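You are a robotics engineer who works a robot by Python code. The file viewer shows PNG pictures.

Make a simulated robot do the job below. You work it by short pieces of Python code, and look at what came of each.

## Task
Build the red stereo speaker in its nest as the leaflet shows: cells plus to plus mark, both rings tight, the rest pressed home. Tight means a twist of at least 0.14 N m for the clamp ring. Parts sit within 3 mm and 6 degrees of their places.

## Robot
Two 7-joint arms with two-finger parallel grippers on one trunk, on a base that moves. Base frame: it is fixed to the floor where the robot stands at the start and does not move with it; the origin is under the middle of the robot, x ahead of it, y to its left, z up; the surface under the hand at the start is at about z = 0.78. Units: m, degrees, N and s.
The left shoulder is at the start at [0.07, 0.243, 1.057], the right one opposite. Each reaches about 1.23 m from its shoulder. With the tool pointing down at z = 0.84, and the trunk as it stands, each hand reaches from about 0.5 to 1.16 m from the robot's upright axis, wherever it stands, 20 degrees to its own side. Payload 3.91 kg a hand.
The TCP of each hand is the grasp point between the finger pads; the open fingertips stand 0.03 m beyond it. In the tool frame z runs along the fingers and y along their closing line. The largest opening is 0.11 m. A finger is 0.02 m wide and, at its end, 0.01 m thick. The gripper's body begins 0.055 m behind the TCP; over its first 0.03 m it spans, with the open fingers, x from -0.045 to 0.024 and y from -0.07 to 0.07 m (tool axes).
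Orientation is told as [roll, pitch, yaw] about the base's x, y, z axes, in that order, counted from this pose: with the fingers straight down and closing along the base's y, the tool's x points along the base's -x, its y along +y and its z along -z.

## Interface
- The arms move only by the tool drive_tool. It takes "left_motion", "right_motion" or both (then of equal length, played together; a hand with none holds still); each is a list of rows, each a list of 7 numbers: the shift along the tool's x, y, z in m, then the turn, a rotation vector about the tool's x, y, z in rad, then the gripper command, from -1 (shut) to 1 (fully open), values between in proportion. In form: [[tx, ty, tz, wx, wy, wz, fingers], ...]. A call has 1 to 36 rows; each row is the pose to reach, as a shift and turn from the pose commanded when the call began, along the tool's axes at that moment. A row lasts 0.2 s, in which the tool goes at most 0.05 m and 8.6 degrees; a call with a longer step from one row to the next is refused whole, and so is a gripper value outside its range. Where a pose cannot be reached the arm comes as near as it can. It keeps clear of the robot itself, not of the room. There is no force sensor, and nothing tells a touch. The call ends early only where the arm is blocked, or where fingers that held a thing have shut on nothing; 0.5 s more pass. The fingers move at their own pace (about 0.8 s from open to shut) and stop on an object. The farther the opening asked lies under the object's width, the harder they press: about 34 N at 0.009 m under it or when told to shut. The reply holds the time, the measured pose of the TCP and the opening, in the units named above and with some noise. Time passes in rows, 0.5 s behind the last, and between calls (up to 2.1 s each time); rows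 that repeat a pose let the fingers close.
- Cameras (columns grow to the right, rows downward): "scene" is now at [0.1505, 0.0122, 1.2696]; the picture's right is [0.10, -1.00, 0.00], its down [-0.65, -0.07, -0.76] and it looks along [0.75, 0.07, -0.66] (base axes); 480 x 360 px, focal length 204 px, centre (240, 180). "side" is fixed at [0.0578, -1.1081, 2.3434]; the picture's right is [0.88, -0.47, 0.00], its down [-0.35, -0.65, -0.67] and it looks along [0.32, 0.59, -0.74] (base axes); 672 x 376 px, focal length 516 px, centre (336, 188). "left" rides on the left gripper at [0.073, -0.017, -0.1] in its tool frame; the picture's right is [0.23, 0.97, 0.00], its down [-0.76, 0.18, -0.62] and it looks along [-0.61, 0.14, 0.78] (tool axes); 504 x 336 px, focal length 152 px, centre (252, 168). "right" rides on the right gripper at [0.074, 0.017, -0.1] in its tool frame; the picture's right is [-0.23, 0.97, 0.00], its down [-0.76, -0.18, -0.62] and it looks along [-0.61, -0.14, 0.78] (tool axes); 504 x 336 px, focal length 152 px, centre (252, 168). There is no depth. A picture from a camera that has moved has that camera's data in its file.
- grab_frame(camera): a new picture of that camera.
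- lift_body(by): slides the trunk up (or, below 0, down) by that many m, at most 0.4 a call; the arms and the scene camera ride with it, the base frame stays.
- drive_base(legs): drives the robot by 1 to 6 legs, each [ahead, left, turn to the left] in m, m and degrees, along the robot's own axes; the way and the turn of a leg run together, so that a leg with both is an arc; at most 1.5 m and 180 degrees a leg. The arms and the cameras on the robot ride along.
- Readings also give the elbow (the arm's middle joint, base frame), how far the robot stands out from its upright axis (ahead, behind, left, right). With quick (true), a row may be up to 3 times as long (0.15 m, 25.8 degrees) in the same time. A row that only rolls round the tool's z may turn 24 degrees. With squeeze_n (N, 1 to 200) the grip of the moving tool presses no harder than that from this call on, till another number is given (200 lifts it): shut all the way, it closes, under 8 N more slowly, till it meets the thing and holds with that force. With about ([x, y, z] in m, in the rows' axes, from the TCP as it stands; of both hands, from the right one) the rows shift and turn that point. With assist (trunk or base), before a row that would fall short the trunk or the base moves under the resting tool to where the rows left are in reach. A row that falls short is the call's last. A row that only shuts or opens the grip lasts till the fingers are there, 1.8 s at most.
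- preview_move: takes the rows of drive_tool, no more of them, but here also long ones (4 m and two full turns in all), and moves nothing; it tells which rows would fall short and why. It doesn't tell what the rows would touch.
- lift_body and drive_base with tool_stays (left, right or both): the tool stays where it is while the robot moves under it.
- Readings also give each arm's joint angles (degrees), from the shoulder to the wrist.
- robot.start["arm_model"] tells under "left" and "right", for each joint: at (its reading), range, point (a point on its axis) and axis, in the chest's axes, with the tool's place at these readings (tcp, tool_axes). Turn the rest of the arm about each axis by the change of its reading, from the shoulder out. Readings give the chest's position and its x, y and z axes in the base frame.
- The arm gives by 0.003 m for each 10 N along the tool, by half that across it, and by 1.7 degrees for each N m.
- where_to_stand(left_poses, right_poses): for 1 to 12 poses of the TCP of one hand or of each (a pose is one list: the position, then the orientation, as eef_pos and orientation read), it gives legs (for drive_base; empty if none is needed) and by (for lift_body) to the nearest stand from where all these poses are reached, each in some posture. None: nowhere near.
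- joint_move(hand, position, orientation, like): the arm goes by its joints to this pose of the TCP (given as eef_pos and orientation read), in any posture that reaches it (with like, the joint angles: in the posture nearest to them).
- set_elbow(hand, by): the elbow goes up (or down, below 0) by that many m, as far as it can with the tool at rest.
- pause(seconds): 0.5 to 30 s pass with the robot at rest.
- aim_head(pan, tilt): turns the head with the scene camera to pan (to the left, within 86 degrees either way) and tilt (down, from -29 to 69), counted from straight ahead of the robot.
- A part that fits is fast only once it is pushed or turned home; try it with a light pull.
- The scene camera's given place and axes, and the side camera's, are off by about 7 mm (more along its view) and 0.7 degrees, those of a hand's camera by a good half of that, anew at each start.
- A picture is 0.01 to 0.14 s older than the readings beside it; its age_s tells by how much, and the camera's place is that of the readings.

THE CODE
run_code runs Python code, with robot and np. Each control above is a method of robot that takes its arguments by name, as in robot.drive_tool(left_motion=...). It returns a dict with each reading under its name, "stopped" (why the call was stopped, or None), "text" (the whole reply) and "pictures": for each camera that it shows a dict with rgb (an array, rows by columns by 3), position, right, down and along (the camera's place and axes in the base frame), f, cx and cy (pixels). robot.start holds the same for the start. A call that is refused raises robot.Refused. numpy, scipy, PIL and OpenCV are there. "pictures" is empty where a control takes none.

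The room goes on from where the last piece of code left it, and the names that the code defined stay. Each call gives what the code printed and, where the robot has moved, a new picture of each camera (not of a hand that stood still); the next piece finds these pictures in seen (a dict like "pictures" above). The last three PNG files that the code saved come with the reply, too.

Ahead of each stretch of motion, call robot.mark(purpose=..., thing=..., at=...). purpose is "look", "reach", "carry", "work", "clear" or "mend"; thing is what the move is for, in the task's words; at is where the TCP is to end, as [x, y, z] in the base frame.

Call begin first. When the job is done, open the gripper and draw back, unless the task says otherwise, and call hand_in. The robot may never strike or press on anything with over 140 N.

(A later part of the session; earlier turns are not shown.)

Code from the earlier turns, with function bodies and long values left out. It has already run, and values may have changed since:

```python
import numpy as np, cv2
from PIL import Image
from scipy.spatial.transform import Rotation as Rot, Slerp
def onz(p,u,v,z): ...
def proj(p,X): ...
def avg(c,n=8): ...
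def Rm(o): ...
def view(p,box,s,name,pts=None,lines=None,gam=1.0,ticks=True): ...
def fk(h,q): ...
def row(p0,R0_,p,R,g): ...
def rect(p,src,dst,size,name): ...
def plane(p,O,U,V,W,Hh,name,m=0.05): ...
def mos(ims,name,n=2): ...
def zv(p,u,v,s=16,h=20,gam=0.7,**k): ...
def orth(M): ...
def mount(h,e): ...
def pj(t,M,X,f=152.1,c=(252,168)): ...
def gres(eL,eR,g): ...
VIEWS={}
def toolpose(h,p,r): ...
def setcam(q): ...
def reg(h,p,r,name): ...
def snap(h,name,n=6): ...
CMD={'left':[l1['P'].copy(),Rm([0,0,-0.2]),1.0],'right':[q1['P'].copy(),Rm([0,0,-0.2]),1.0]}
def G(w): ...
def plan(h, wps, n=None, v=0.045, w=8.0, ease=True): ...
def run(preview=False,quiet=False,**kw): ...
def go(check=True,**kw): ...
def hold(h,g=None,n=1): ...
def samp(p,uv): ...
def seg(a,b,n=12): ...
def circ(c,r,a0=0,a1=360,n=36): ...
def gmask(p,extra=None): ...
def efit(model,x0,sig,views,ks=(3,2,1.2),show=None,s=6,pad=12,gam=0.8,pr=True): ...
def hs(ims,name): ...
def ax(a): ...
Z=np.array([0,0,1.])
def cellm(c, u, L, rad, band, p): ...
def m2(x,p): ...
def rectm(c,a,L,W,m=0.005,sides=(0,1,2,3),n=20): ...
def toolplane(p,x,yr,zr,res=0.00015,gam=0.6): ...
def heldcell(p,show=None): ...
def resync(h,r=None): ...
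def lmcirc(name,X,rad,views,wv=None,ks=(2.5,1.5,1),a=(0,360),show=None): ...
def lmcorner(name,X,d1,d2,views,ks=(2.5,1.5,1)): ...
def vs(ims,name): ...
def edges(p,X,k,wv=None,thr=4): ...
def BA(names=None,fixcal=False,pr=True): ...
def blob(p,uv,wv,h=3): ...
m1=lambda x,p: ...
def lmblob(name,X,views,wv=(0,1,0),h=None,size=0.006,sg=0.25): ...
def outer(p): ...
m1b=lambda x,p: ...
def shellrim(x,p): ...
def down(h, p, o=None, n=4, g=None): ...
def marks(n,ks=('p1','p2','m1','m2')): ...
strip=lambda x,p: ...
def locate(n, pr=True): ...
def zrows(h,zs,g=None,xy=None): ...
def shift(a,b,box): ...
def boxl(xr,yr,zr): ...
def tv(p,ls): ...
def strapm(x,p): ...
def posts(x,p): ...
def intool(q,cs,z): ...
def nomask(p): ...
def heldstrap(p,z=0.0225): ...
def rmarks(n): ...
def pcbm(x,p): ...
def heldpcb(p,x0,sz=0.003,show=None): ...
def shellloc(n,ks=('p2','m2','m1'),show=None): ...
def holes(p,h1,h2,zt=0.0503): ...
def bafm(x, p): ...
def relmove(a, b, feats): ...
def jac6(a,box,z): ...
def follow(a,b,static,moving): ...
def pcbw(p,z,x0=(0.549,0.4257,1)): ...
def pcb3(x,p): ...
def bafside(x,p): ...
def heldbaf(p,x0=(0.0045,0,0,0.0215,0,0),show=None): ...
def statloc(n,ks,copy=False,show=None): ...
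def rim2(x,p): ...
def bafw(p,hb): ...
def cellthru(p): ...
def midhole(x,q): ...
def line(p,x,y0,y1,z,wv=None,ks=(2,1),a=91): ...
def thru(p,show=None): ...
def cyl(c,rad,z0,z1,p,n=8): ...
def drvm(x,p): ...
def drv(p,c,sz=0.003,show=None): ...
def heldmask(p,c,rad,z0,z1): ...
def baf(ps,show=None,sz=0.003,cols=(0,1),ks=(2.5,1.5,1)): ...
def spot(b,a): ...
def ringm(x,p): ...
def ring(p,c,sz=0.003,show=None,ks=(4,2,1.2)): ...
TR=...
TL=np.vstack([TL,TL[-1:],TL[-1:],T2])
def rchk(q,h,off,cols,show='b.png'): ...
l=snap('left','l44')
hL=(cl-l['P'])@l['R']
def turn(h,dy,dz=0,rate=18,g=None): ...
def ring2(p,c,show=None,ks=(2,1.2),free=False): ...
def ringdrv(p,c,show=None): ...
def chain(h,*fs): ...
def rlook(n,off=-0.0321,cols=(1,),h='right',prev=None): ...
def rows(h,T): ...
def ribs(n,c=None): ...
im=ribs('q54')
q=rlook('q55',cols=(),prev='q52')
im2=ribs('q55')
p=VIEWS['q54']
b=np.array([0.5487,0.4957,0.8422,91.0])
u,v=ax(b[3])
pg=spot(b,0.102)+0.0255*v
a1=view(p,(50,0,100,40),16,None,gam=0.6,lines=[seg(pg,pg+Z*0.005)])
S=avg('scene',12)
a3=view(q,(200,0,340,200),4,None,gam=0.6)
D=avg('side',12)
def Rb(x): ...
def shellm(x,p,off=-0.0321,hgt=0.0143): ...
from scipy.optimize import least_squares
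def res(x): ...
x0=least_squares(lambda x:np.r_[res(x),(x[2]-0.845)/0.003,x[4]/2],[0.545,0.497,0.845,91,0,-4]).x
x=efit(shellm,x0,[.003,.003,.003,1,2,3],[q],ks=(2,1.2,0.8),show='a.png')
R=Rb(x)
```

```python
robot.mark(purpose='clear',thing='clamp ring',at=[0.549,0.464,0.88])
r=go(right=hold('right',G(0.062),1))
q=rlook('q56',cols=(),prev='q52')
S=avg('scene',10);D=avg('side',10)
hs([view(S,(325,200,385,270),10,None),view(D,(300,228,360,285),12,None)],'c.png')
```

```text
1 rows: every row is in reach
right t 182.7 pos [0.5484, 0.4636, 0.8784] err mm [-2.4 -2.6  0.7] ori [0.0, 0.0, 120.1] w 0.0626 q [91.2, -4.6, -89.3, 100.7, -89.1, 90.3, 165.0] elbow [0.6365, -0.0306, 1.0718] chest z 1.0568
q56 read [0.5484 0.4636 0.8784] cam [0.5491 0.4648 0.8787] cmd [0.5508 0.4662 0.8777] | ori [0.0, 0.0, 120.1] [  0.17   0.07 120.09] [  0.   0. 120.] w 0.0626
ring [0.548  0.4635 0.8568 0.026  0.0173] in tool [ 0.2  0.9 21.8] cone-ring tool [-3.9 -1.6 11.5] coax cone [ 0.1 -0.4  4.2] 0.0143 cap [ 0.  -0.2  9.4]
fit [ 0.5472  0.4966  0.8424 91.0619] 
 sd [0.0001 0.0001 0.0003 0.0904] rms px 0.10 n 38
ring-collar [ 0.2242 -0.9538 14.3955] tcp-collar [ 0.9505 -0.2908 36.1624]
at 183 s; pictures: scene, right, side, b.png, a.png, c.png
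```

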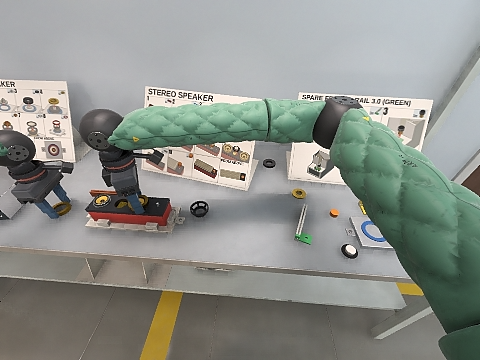

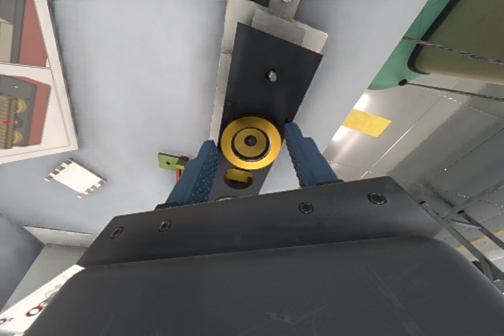

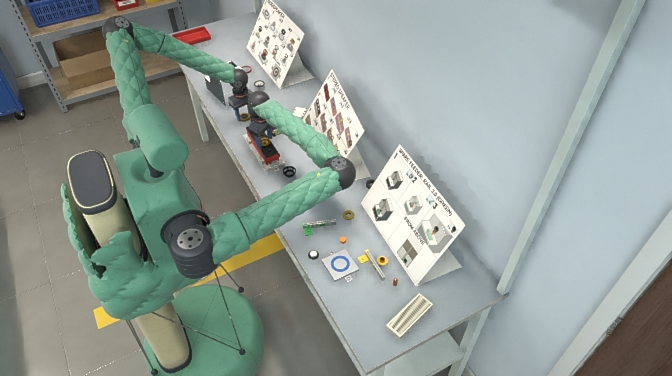

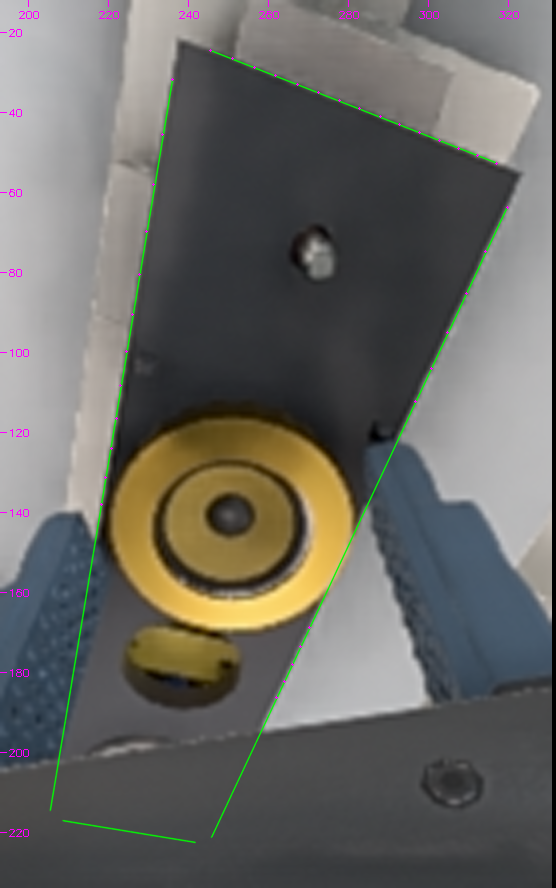

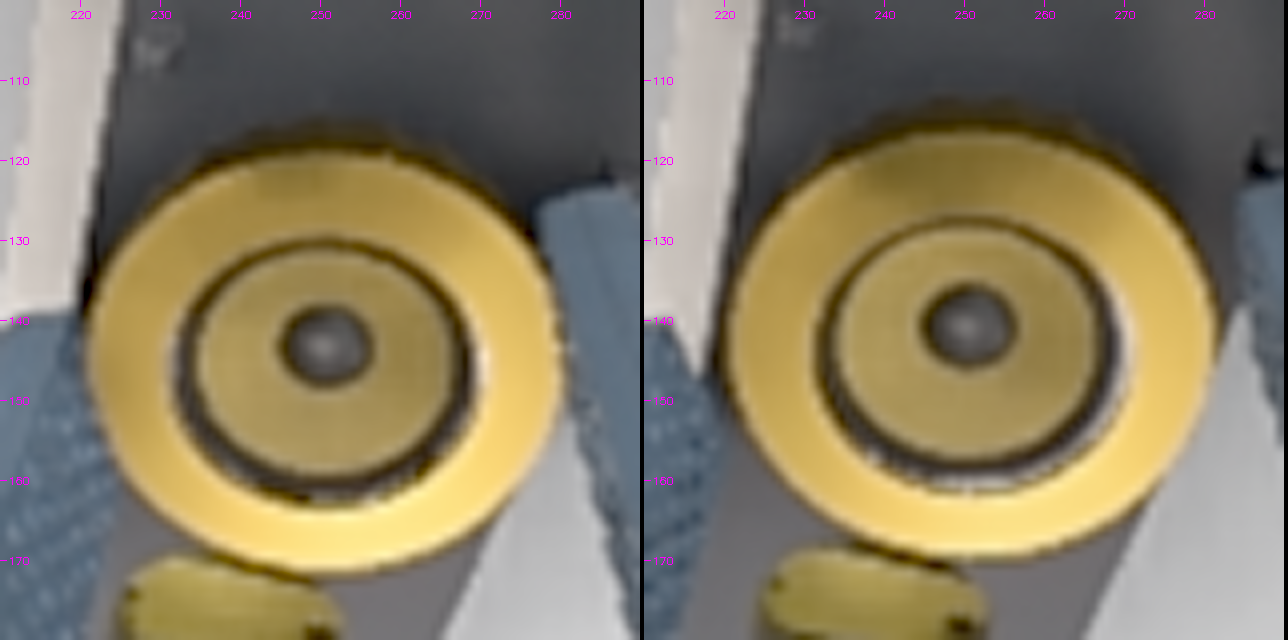

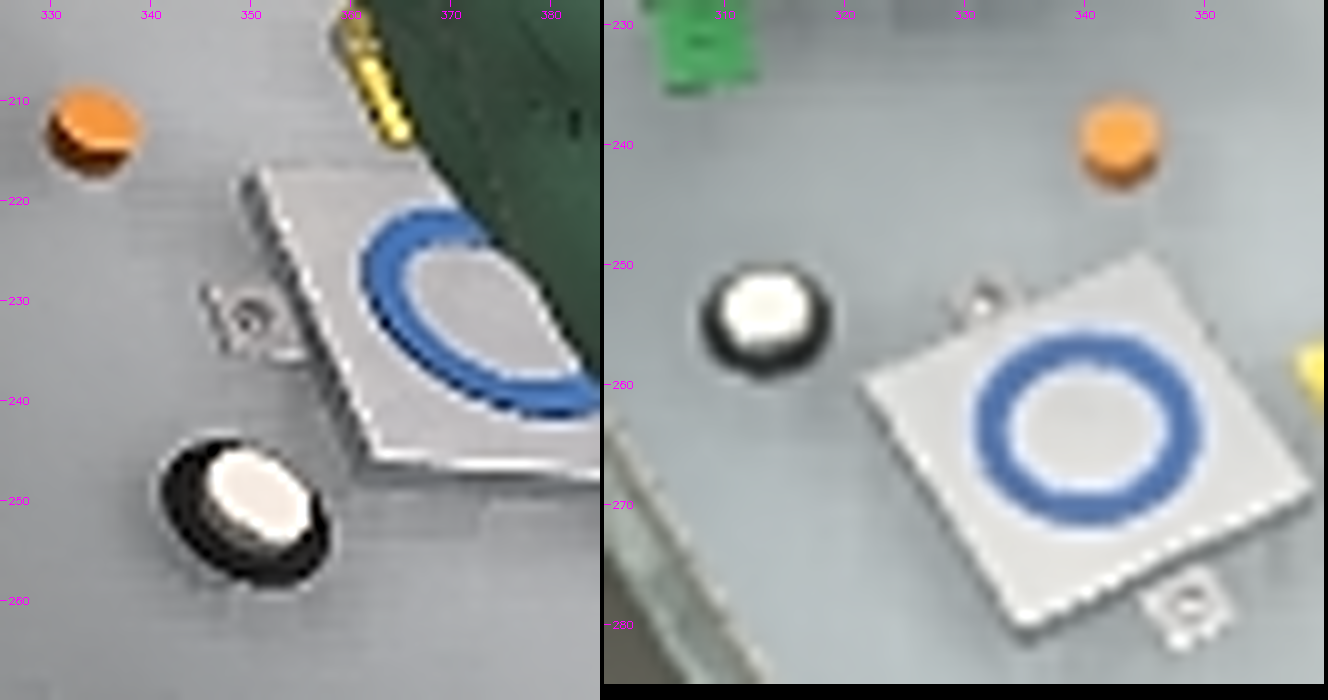

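```python
print(onz(S,[349.7,251.5],0.783),onz(D,[313.5,254.8],0.783))
robot.mark(purpose='carry',thing='second clamp ring (right hand reaches for the passive radiator)',at=[0.547,0.571,0.895])
TR=plan('right',[([0.5508,0.464,0.905],None,None),([0.545,0.39,0.935],-225,None),([0.50,-0.06,0.90],-100,G(0.055)),([0.496,-0.11,0.85],-90,G(0.055))],n=23)
TL=plan('left',[([0.5543,0.7376,0.85],None,None),([0.553,0.70,0.905],104,None),([0.549,0.60,0.915],116,None),([0.5485,0.5705,0.893],118,None)],n=17)
TL=np.vstack([hold('left',None,4),TL])
r=go(left=TL,right=TR)
l=snap('left','l45');q=snap('right','q57')
hL=np.array([-0.0013,-0.0001,0.0231])
b=rchk(l,hL,0.0743,())
view(q,(200,80,310,180),9,'a.png')
```

```text
Traceback (most recent call last):
  File "code116", line 1, in <module>
    print(onz(S,[349.7,251.5],0.783),onz(D,[313.5,254.8],0.783))
          ~~~^^^^^^^^^^^^^^^^^^^^^^^
TypeError: onz() missing 1 required positional argument: 'z'
at 183 s; pictures: none, as the robot has not moved
```

```python
print(onz(S,349.7,251.5,0.783),onz(D,313.5,254.8,0.783))
robot.mark(purpose='carry',thing='second clamp ring (right hand reaches for the passive radiator)',at=[0.547,0.571,0.895])
TR=plan('right',[([0.5508,0.464,0.905],None,None),([0.545,0.39,0.935],-225,None),([0.50,-0.06,0.90],-100,G(0.055)),([0.496,-0.11,0.85],-90,G(0.055))],n=23)
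TL=plan('left',[([0.5543,0.7376,0.85],None,None),([0.553,0.70,0.905],104,None),([0.549,0.60,0.915],116,None),([0.5485,0.5705,0.893],118,None)],n=17)
TL=np.vstack([hold('left',None,4),TL])
r=go(left=TL,right=TR)
l=snap('left','l45');q=snap('right','q57')
hL=np.array([-0.0013,-0.0001,0.0231])
b=rchk(l,hL,0.0743,())
view(q,(200,80,310,180),9,'a.png')
```

```text
[ 0.4858 -0.113   0.783 ] [ 0.4977 -0.1116  0.783 ]
23 rows: every row is in reach
left t 188.5 pos [0.546, 0.5685, 0.8921] err mm [-2.5 -2.  -0.9] ori [0.1, 0.0, 118.1] w 0.0509 q [-11.5, 126.5, -3.4, 133.3, 108.1, -54.5, 158.6] elbow [0.2025, 0.809, 1.3672] chest z 1.0587
right t 188.5 pos [0.4939, -0.1082, 0.8532] err mm [-2.1  1.8  3.2] ori [-0.4, -0.1, -90.0] w 0.0565 q [79.0, 65.5, -79.9, 144.4, -92.7, 93.7, -11.8] elbow [0.3517, -0.5908, 1.0167] chest z 1.0587
l45 read [0.546  0.5685 0.8921] cam [0.5468 0.5691 0.8917] cmd [0.5485 0.5705 0.893 ] | ori [0.1, 0.0, 118.1] [  0.16  -0.02 118.08] [  0.   0. 118.] w 0.0509
q57 read [ 0.4939 -0.1082  0.8532] cam [ 0.4942 -0.1083  0.8559] cmd [ 0.496 -0.11   0.85 ] | ori [-0.4, -0.1, -90.0] [ -0.35  -0.07 -89.95] [  0.   0. -90.] w 0.0565
fit [0.5463 0.5692 0.8704 0.0257 0.0173 0.0101] 
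 sd [0.0001 0.0001 0.0003 0.     0.0001 0.0003] rms px 0.20 n 98
held [-0.0005 -0.0001  0.0215]
fit [ 0.5471  0.496   0.8431 91.048 ] 
 sd [0.0014 0.003  0.0027 0.1067] rms px 0.16 n 19
collar [0.5457 0.5703 0.8431] ring-collar [ 0.0934 -0.315  25.66  ]
at 189 s; pictures: scene, right, left, side, b.png, a.png
```

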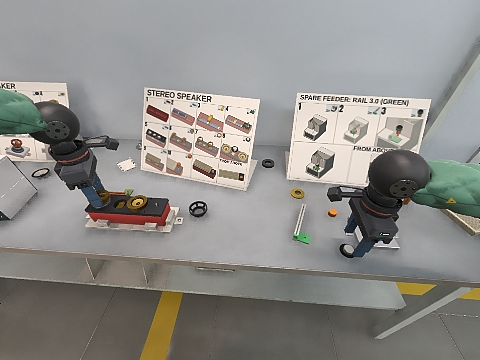

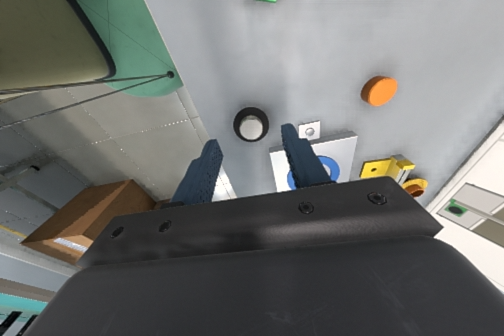

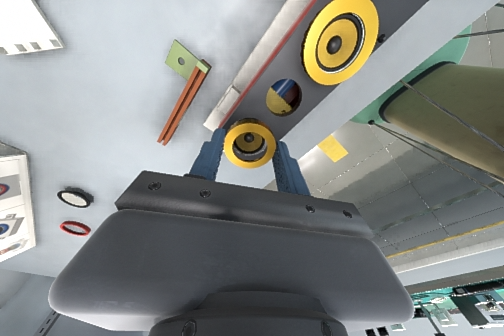

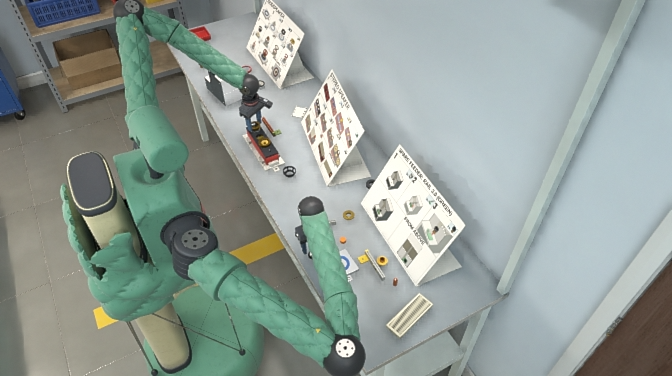

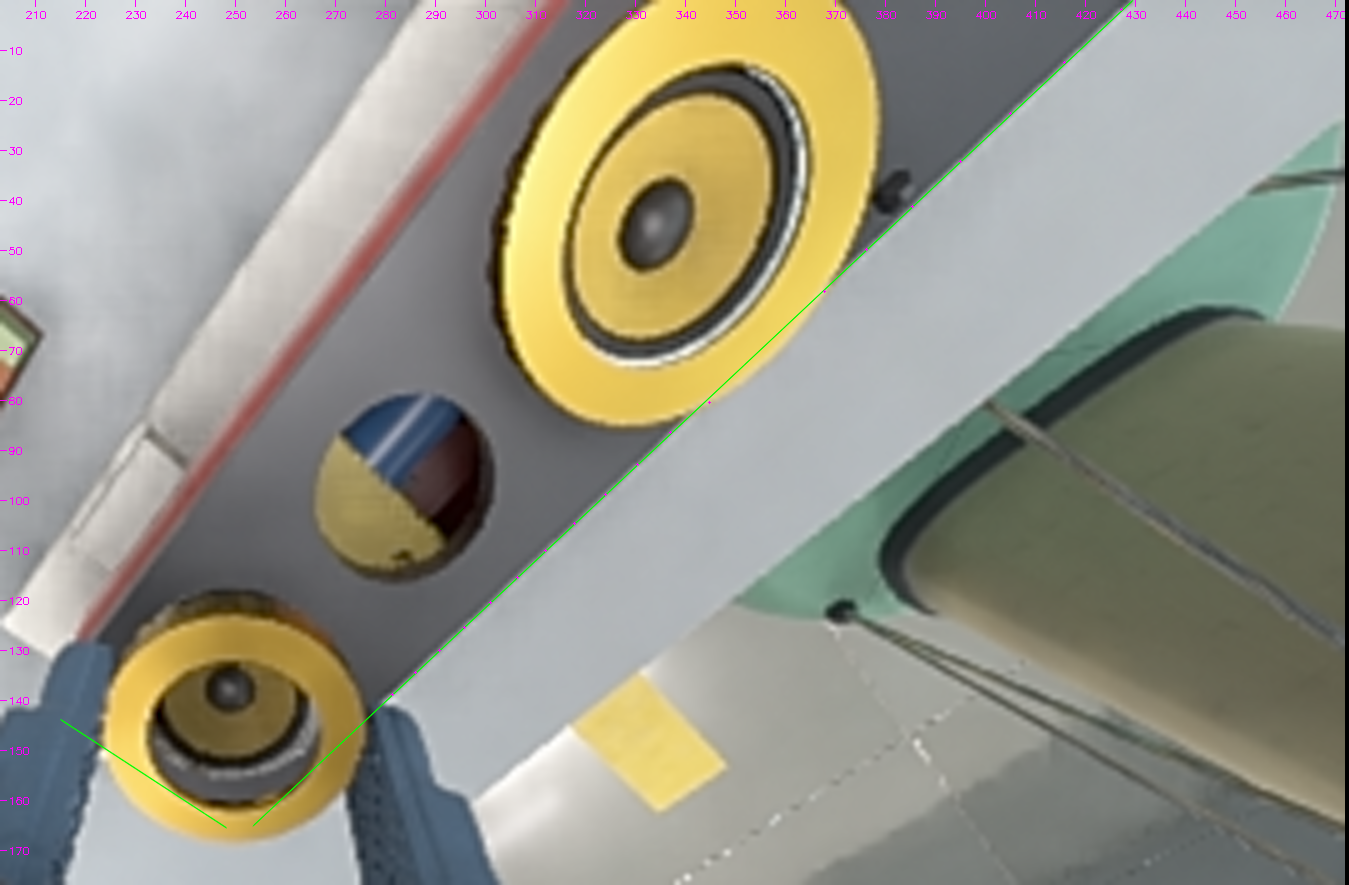

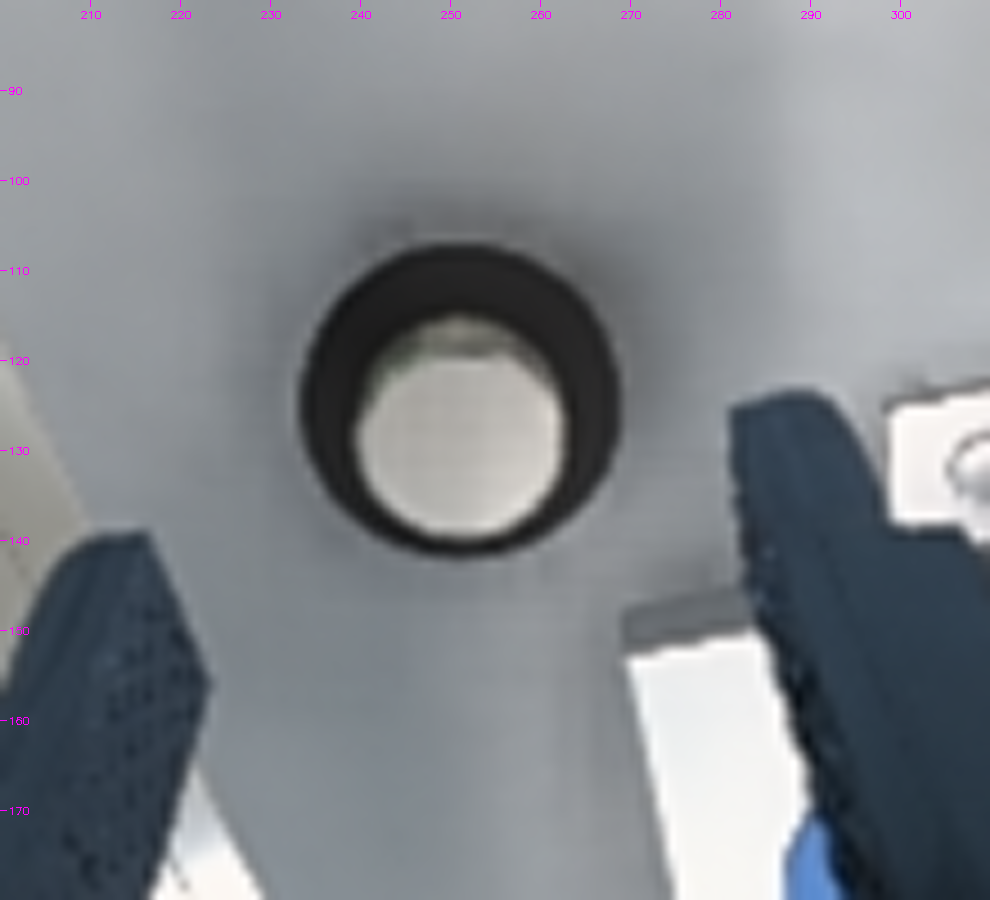

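```python
def baf2(p,rings=(0,),hole=True,show='b.png',ks=(2.5,1.5,1),x0=None):
    def m(x,p):
        o=bafm(np.r_[x,0.2151,0.0602,-0.0321,0.0743,0.0042,0.0215],p)[:-2]
        for i in rings:
            c=spot(x,(-0.0321,0.0743)[i])+Z*0.0135;a=cyl(c,0.026,0,1,p)[1];o+=[(circ(c,0.0262,0,360,60),[-.5,-.5,0])]
        if hole:
            c=spot(x,0.0211);o+=[circ(c,0.0174,0,360,40)]
        return o
    return efit(m,np.array([0.5475,0.4963,0.8425,91]) if x0 is None else x0,[.003,.003,.003,1],[p],ks=ks,show=show)
b=baf2(l);c=l['P']+l['R']@hL;print('ring-collar',(c-spot(b,0.0743))*1000)
def radm(x,p):
    c=x[:3];a=cyl(c,x[3],0,1,p)[1]
    return [circ(c,x[3],a-70,a+70,24),circ(c+Z*x[4],x[3],a+100,a+260,24),circ(c+Z*x[6],x[5],a+100,a+260,20),circ(c+Z*x[6],x[5],a-50,a+50,14),circ(c+Z*x[4],x[5],a-60,a+60,14)]
c0=onz(q,251,124,0.781);c0[2]=0.7795
RAD=efit(radm,np.r_[c0,0.02,0.003,0.0125,0.015],[.005,.005,.0005,.003,.003,.003,.005],[q],show='a.png');print(RAD[:3]-q['P'])
```

```text
fit [ 0.5466  0.4969  0.8417 91.3183] 
 sd [0.0001 0.0001 0.0002 0.0888] rms px 0.19 n 108
ring-collar [ 0.9105 -1.2438 27.08  ]
fit [ 0.4934 -0.1115  0.7795  0.0205  0.0026  0.0124  0.0119] 
 sd [0.0001 0.0003 0.0005 0.0002 0.0009 0.0001 0.0006] rms px 0.20 n 96
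[-0.0006 -0.0032 -0.0751]
at 189 s; pictures: b.png, a.png
```

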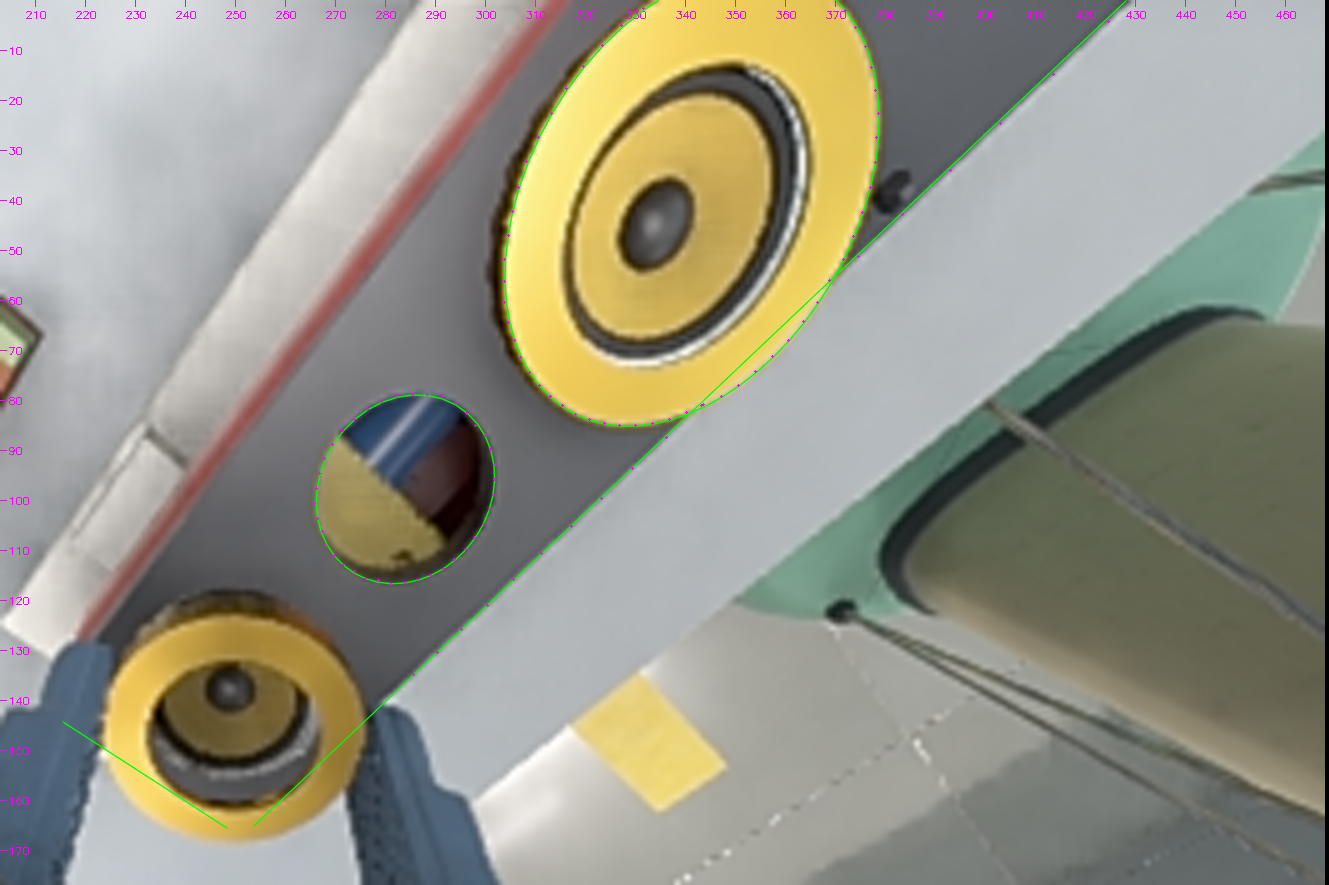

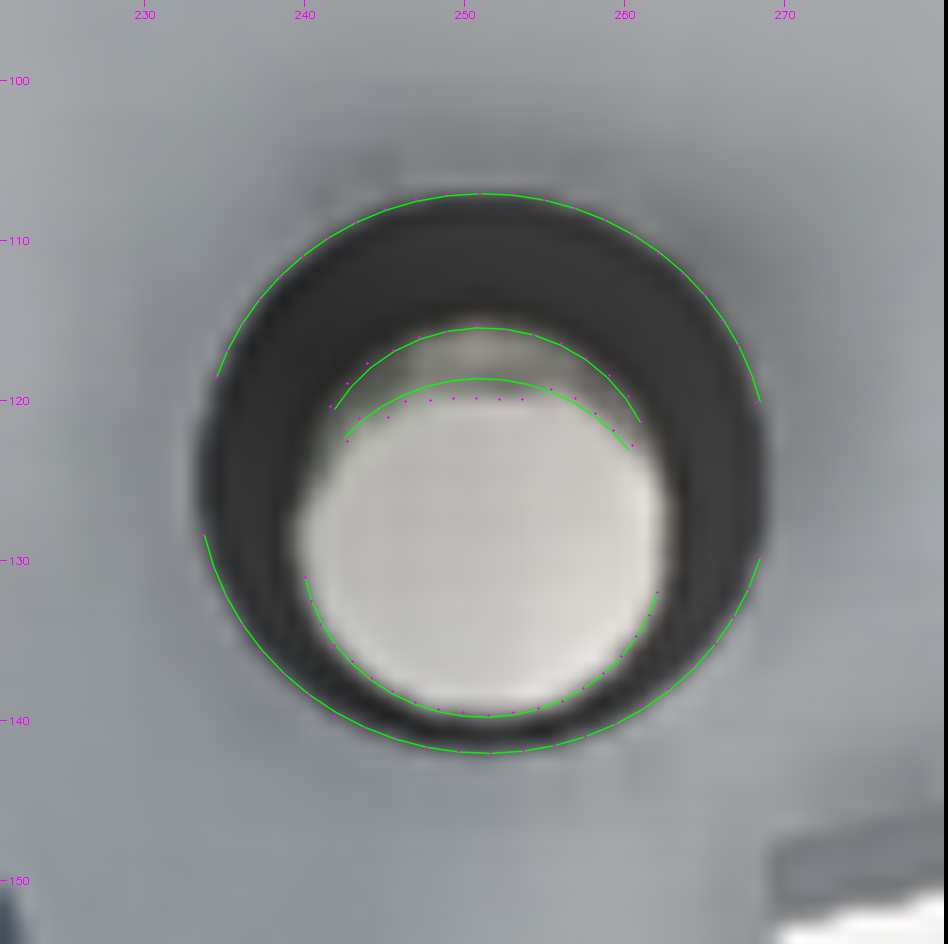

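```python
robot.mark(purpose='carry',thing='second clamp ring',at=[0.5455,0.570,0.882])
r=go(left=down('left',[0.5472,0.5712,0.8825],n=4),right=down('right',[0.4955,-0.1125,0.822],n=4,g=G(0.04)))
l=snap('left','l46');q=snap('right','q58')
c=ringdrv(l,l['P']+l['R']@hL);heldmask(l,hL,0.0265,0.021,0.035)
b=baf2(l);print('ring-collar',(c-spot(b,0.0743))*1000)
x=efit(radm,RAD,[.005,.005,.0003,.003,.003,.003,.005],[q]);print(x[:3]-q['P'])
x=efit(radm,RAD,[.005,.005,.006,.003,.003,.003,.005],[VIEWS['q57'],q],show='a.png');print(x[:3]-q['P'])
```

```text
4 rows: every row is in reach
left t 189.7 pos [0.5473, 0.5697, 0.8825] err mm [ 0.1 -1.5  0. ] ori [0.1, 0.0, 118.1] w 0.0509 q [-12.3, 126.2, -3.7, 133.3, 107.1, -53.8, 159.0] elbow [0.2077, 0.8124, 1.3582] chest z 1.0584
right t 189.7 pos [0.4944, -0.113, 0.8239] err mm [-1.1 -0.5  1.9] ori [-0.3, -0.1, -90.0] w 0.0414 q [77.4, 66.2, -82.9, 144.4, -96.7, 91.6, -12.5] elbow [0.3415, -0.5898, 1.0089] chest z 1.0584
l46 read [0.5473 0.5697 0.8825] cam [0.5463 0.5695 0.8825] cmd [0.5472 0.5712 0.8825] | ori [0.1, 0.0, 118.1] [  0.21   0.14 118.12] [  0.   0. 118.] w 0.0509
q58 read [ 0.4944 -0.113   0.8239] cam [ 0.4936 -0.1122  0.8246] cmd [ 0.4955 -0.1125  0.822 ] | ori [-0.3, -0.1, -90.0] [ -0.23  -0.05 -90.01] [  0.   0. -90.] w 0.0414
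ring [0.5465 0.5703 0.8607 0.026  0.0173] in tool [-0.8 -0.2 21.8] cone-ring tool [ 0.5 -0.3  0.1] coax cone [-0.  -0.   1.3] 0.0156 cap [-0.  -0.1 14.5]
fit [ 0.5473  0.4963  0.8415 91.3813] 
 sd [0.0001 0.0001 0.0002 0.0896] rms px 0.19 n 102
ring-collar [ 0.9938 -0.3143 19.1744]
fit [ 0.4944 -0.1119  0.7795  0.0204  0.003   0.0125  0.0119] 
 sd [0.0001 0.0003 0.0003 0.0002 0.0007 0.0001 0.0005] rms px 0.13 n 92
[ 0.0004  0.0007 -0.0447]
fit [ 0.4943 -0.1107  0.7816  0.0201  0.0032  0.0122  0.012 ] 
 sd [0.0002 0.0005 0.0013 0.0002 0.0007 0.0001 0.0005] rms px 0.31 n 187
[ 0.0003  0.0019 -0.0426]
at 190 s; pictures: scene, right, left, side, b.png, a.png
```

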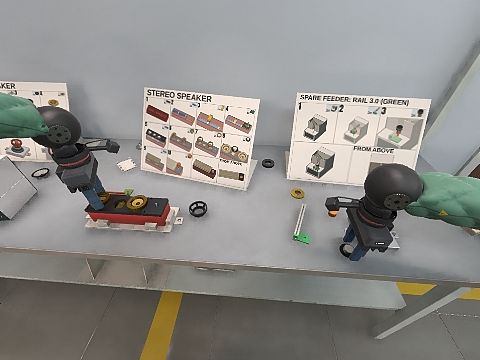

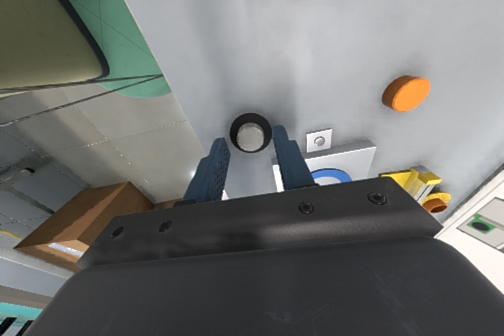

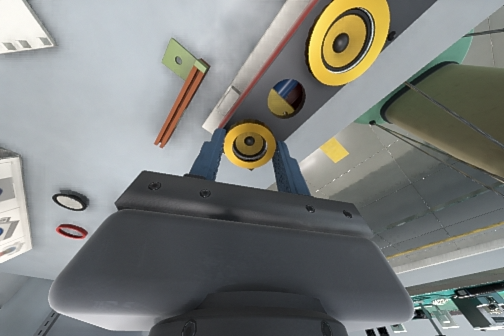

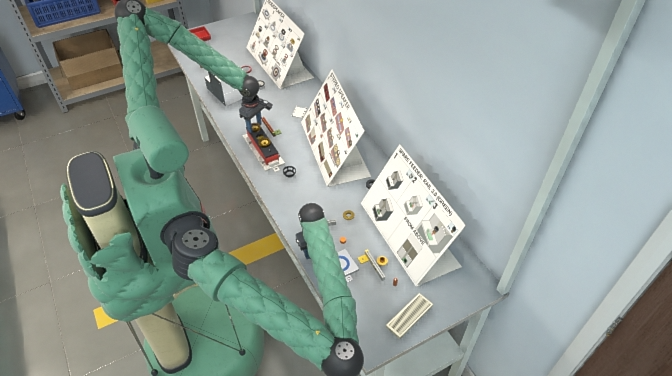

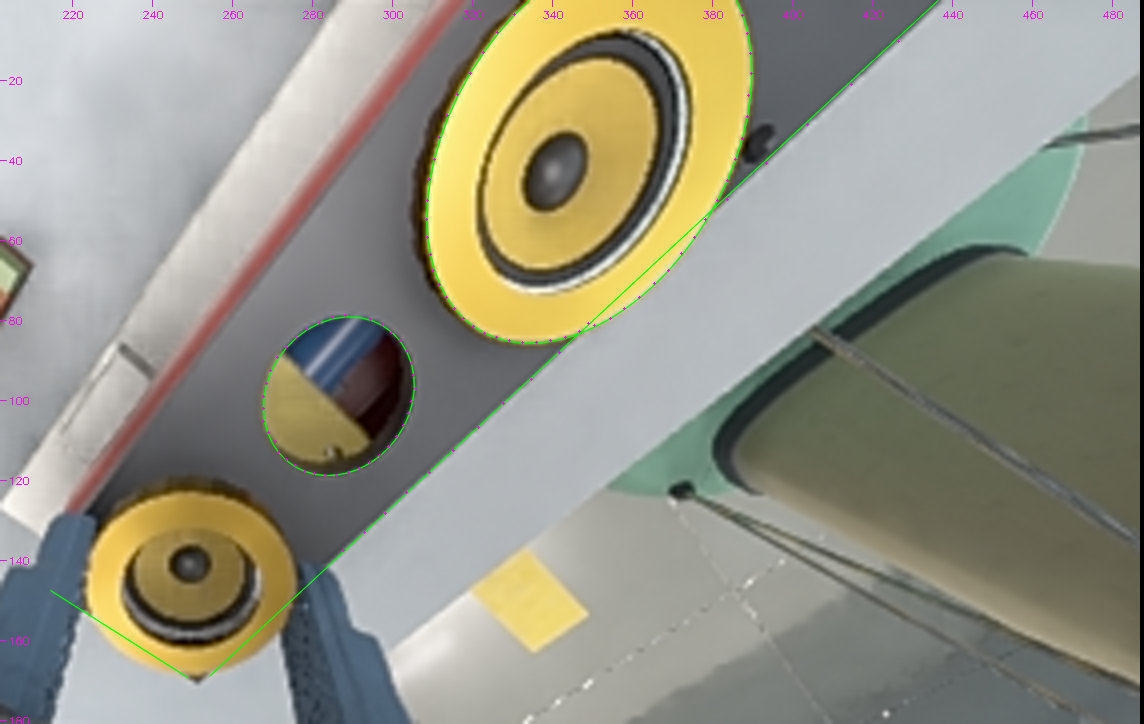

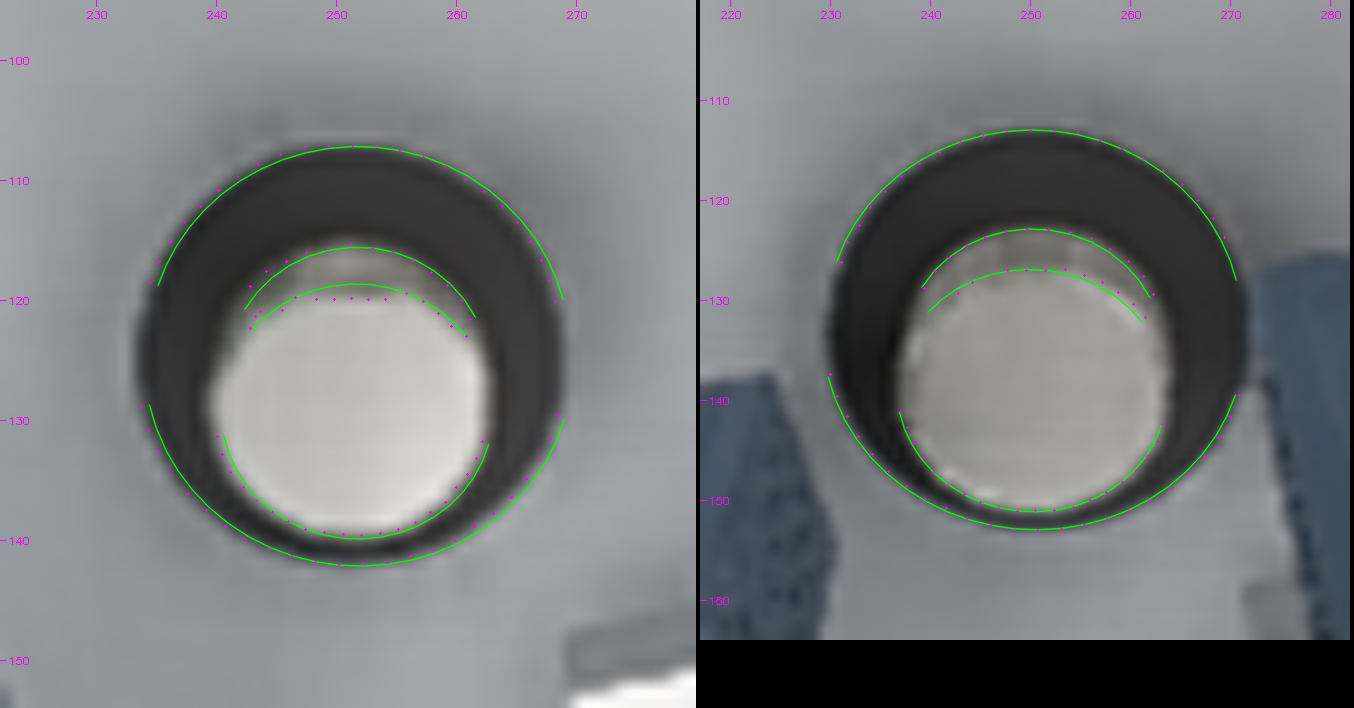

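```python
r=go(left=zrows('left',[0.8812,0.879,0.8775],xy=[0.5465,0.5713]),right=zrows('right',[0.817,0.8142,0.8132],xy=[0.4957,-0.1114],g=G(0.034)))
l=snap('left','l47');q=snap('right','q59')
c=ringdrv(l,l['P']+l['R']@hL);heldmask(l,hL,0.0265,0.021,0.035)
b=baf2(l);print('ring-collar',(c-spot(b,0.0743))*1000)
x=efit(radm,RAD,[.005,.005,.0003,.003,.003,.003,.005],[q],show='a.png');print(x[:3]-q['P'])
```

```text
3 rows: every row is in reach
left t 190.4 pos [0.5454, 0.5692, 0.8805] err mm [-1.1 -2.1  3. ] ori [-0.1, 0.2, 118.0] w 0.0509 q [-12.4, 126.2, -3.8, 133.5, 106.5, -53.3, 159.3] elbow [0.2077, 0.8124, 1.3582] chest z 1.0589
right t 190.4 pos [0.4941, -0.1118, 0.8194] err mm [-1.6 -0.4  6.2] ori [0.1, 0.0, -89.9] w 0.0341 q [76.7, 66.1, -83.2, 144.3, -97.8, 91.2, -12.5] elbow [0.3442, -0.5921, 1.0089] chest z 1.0589
l47 read [0.5454 0.5692 0.8805] cam [0.5456 0.569  0.881 ] cmd [0.5465 0.5713 0.8775] | ori [-0.1, 0.2, 118.0] [ -0.21   0.2  118.05] [  0.   0. 118.] w 0.0509
q59 read [ 0.4941 -0.1118  0.8194] cam [ 0.494  -0.1123  0.8196] cmd [ 0.4957 -0.1114  0.8132] | ori [0.1, 0.0, -89.9] [  0.05   0.   -89.99] [  0.   0. -90.] w 0.0341
ring [0.5455 0.5698 0.8588 0.026  0.0173] in tool [-0.7 -0.2 21.9] cone-ring tool [-4.9  0.6 15.5] coax cone [-0.1 -0.3  6.9] 0.0142 cap [-0.1 -0.1 12.3]
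fit [ 0.5462  0.4961  0.8413 91.4053] 
 sd [0.0001 0.0001 0.0001 0.0884] rms px 0.19 n 101
ring-collar [ 1.0702 -0.626  17.544 ]
fit [ 0.4937 -0.113   0.7795  0.0207  0.0029  0.0126  0.0116] 
 sd [0.0001 0.0003 0.0003 0.0002 0.0007 0.0001 0.0005] rms px 0.15 n 81
[-0.0003 -0.001  -0.04  ]
at 190 s; pictures: scene, right, side, b.png, a.png
```

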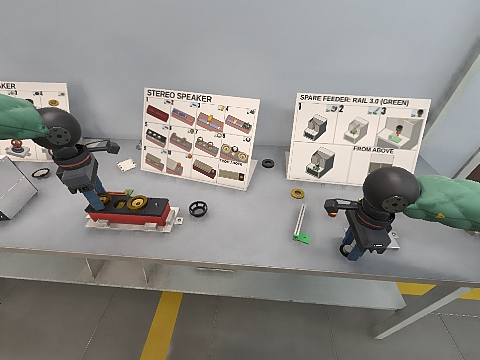

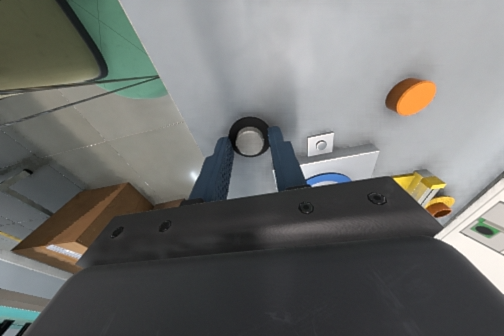

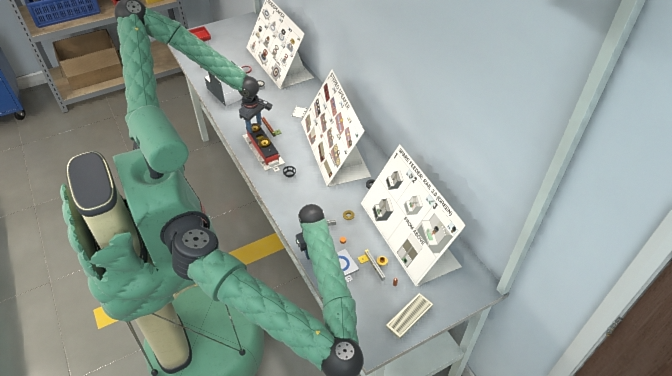

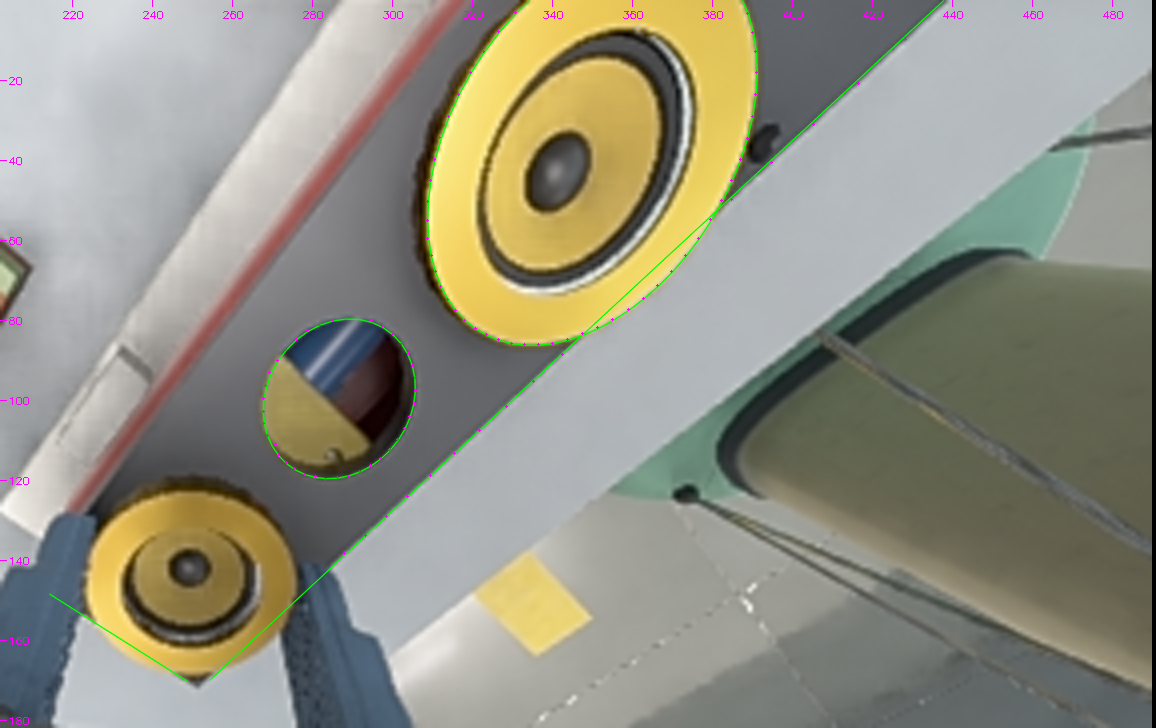

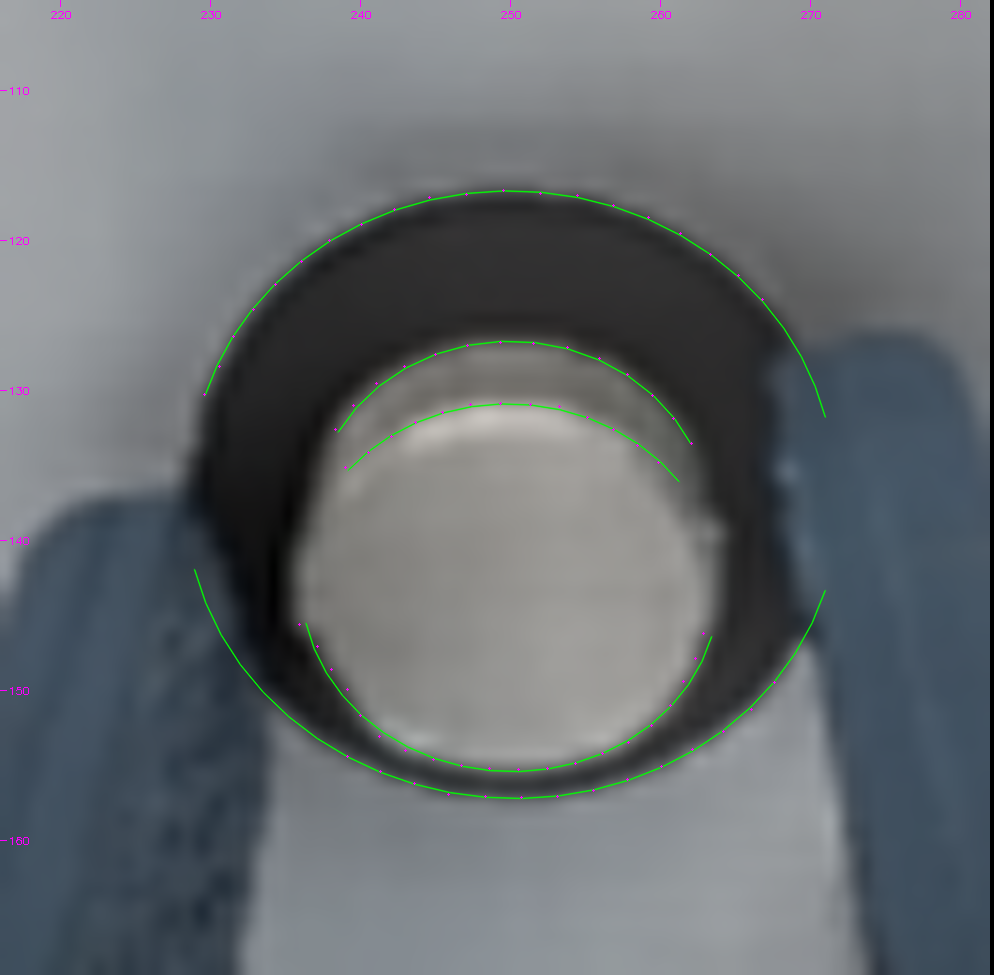

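```python
s=(q['position'][2]-0.7893)/(q['position'][2]-0.7824)
x0=np.r_[q['position']+s*(x[:3]-q['position']),x[3:]*s]
RAD=efit(radm,x0,[.005,.005,.0002,.003,.003,.003,.005],[q]);d=RAD[:3]-q['P'];print(d)
def turnc(h,dy,dz,hh,rate=20):
    T=turn(h,dy,dz,rate);hh=np.array([hh[0],hh[1],0]);o=CMD[h][1]@hh
    for t in T: t[:3]+=o-Rm(t[3:6])@hh
    return T
xy=CMD['right'][0][:2]+0.9*d[:2]
TR=chain('right',lambda:zrows('right',[0.8215,0.8215]),lambda:zrows('right',[0.8212,0.8205,0.8205],xy=xy),lambda:hold('right',-1,1))
robot.mark(purpose='work',thing='second clamp ring (right hand grips the passive radiator)',at=[0.5455,0.570,0.879])
r=go(left=turnc('left',-322,-0.0012,[-0.0007,-0.0001]),right=TR,squeeze_n=15)
def llook(n,prev=None):
    l=snap('left',n);c=ringdrv(l,l['P']+l['R']@[0,0,0.022]);heldmask(l,(c-l['P'])@l['R'],0.0265,0.021,0.035)
    b=baf2(l,x0=np.array([0.5465,0.4962,0.8415,91.3]));print('ring-collar',(c-spot(b,0.0743))*1000,'tcp-collar',(l['P']-spot(b,0.0743))*1000)
    hs([view(VIEWS[k],(210,100,290,180),8,None,gam=0.6) for k in(prev,n) if k],'a.png');ribs(n,c);return l
ribs('l47');l=llook('l48','l47');q=snap('right','q60')
x=efit(radm,RAD,[.005,.005,.0002,.003,.003,.003,.005],[q],show='c.png');print((x[:3]-q['P'])@q['R'])
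```

```text
fit [ 0.4946 -0.1095  0.7866  0.0196  0.0026  0.012   0.0109] 
 sd [0.0001 0.0003 0.0002 0.0002 0.0007 0.0001 0.0005] rms px 0.14 n 81
[ 0.0006  0.0025 -0.0329]
18 rows: every row is in reach
left t 194.4 pos [0.5469, 0.5693, 0.8789] err mm [ 0.  -2.3  2.6] ori [0.0, 0.0, 156.0] w 0.0508 q [-16.3, 104.5, 11.2, 133.3, 96.2, -76.3, -157.7] elbow [0.1769, 0.894, 1.1833] chest z 1.0579
right t 194.4 pos [0.494, -0.1095, 0.8212] err mm [-2.2 -0.4  0.7] ori [-0.1, -0.2, -90.0] w 0.023 q [76.9, 65.7, -82.8, 144.2, -97.2, 91.7, -12.1] elbow [0.3471, -0.5914, 1.0035] chest z 1.0579
l47 best N 26 amp 1.88 | N24 amp 1.47 phase rel cam 6.4 world 1.4
l48 read [0.5469 0.5693 0.8789] cam [0.547  0.5692 0.8793] cmd [0.5469 0.5716 0.8763] | ori [0.0, 0.0, 156.0] [  0.09  -0.   156.03] [  0.   0. 156.] w 0.0508
ring [0.5469 0.5695 0.8593 0.026  0.0169] in tool [-0.1 -0.2 19.8] cone-ring tool [-5.1  0.9 15.8] coax cone [-0.  -0.1  6.8] 0.0142 cap [-0.  -0.1 11.8]
fit [ 0.5469  0.4957  0.842  91.1342] 
 sd [0.0001 0.0001 0.0001 0.1039] rms px 0.30 n 130
ring-collar [ 1.4961 -0.5347 17.2722] tcp-collar [ 1.5403 -0.7707 37.1053]
l48 best N 25 amp 2.65 | N24 amp 2.45 phase rel cam 6.3 world 9.7
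q60 read [ 0.494  -0.1095  0.8212] cam [ 0.4942 -0.1104  0.8225] cmd [ 0.4962 -0.1091  0.8205] | ori [-0.1, -0.2, -90.0] [  0.01  -0.02 -89.91] [  0.   0. -90.] w 0.023
fit [ 0.4943 -0.1084  0.7866  0.0193  0.0032  0.0119  0.0112] 
 sd [0.0001 0.0003 0.0002 0.0003 0.0008 0.0001 0.0006] rms px 0.15 n 60
[0.0016 0.0003 0.0353]
at 194 s; pictures: scene, right, left, side, b.png, a.png, c.png
```

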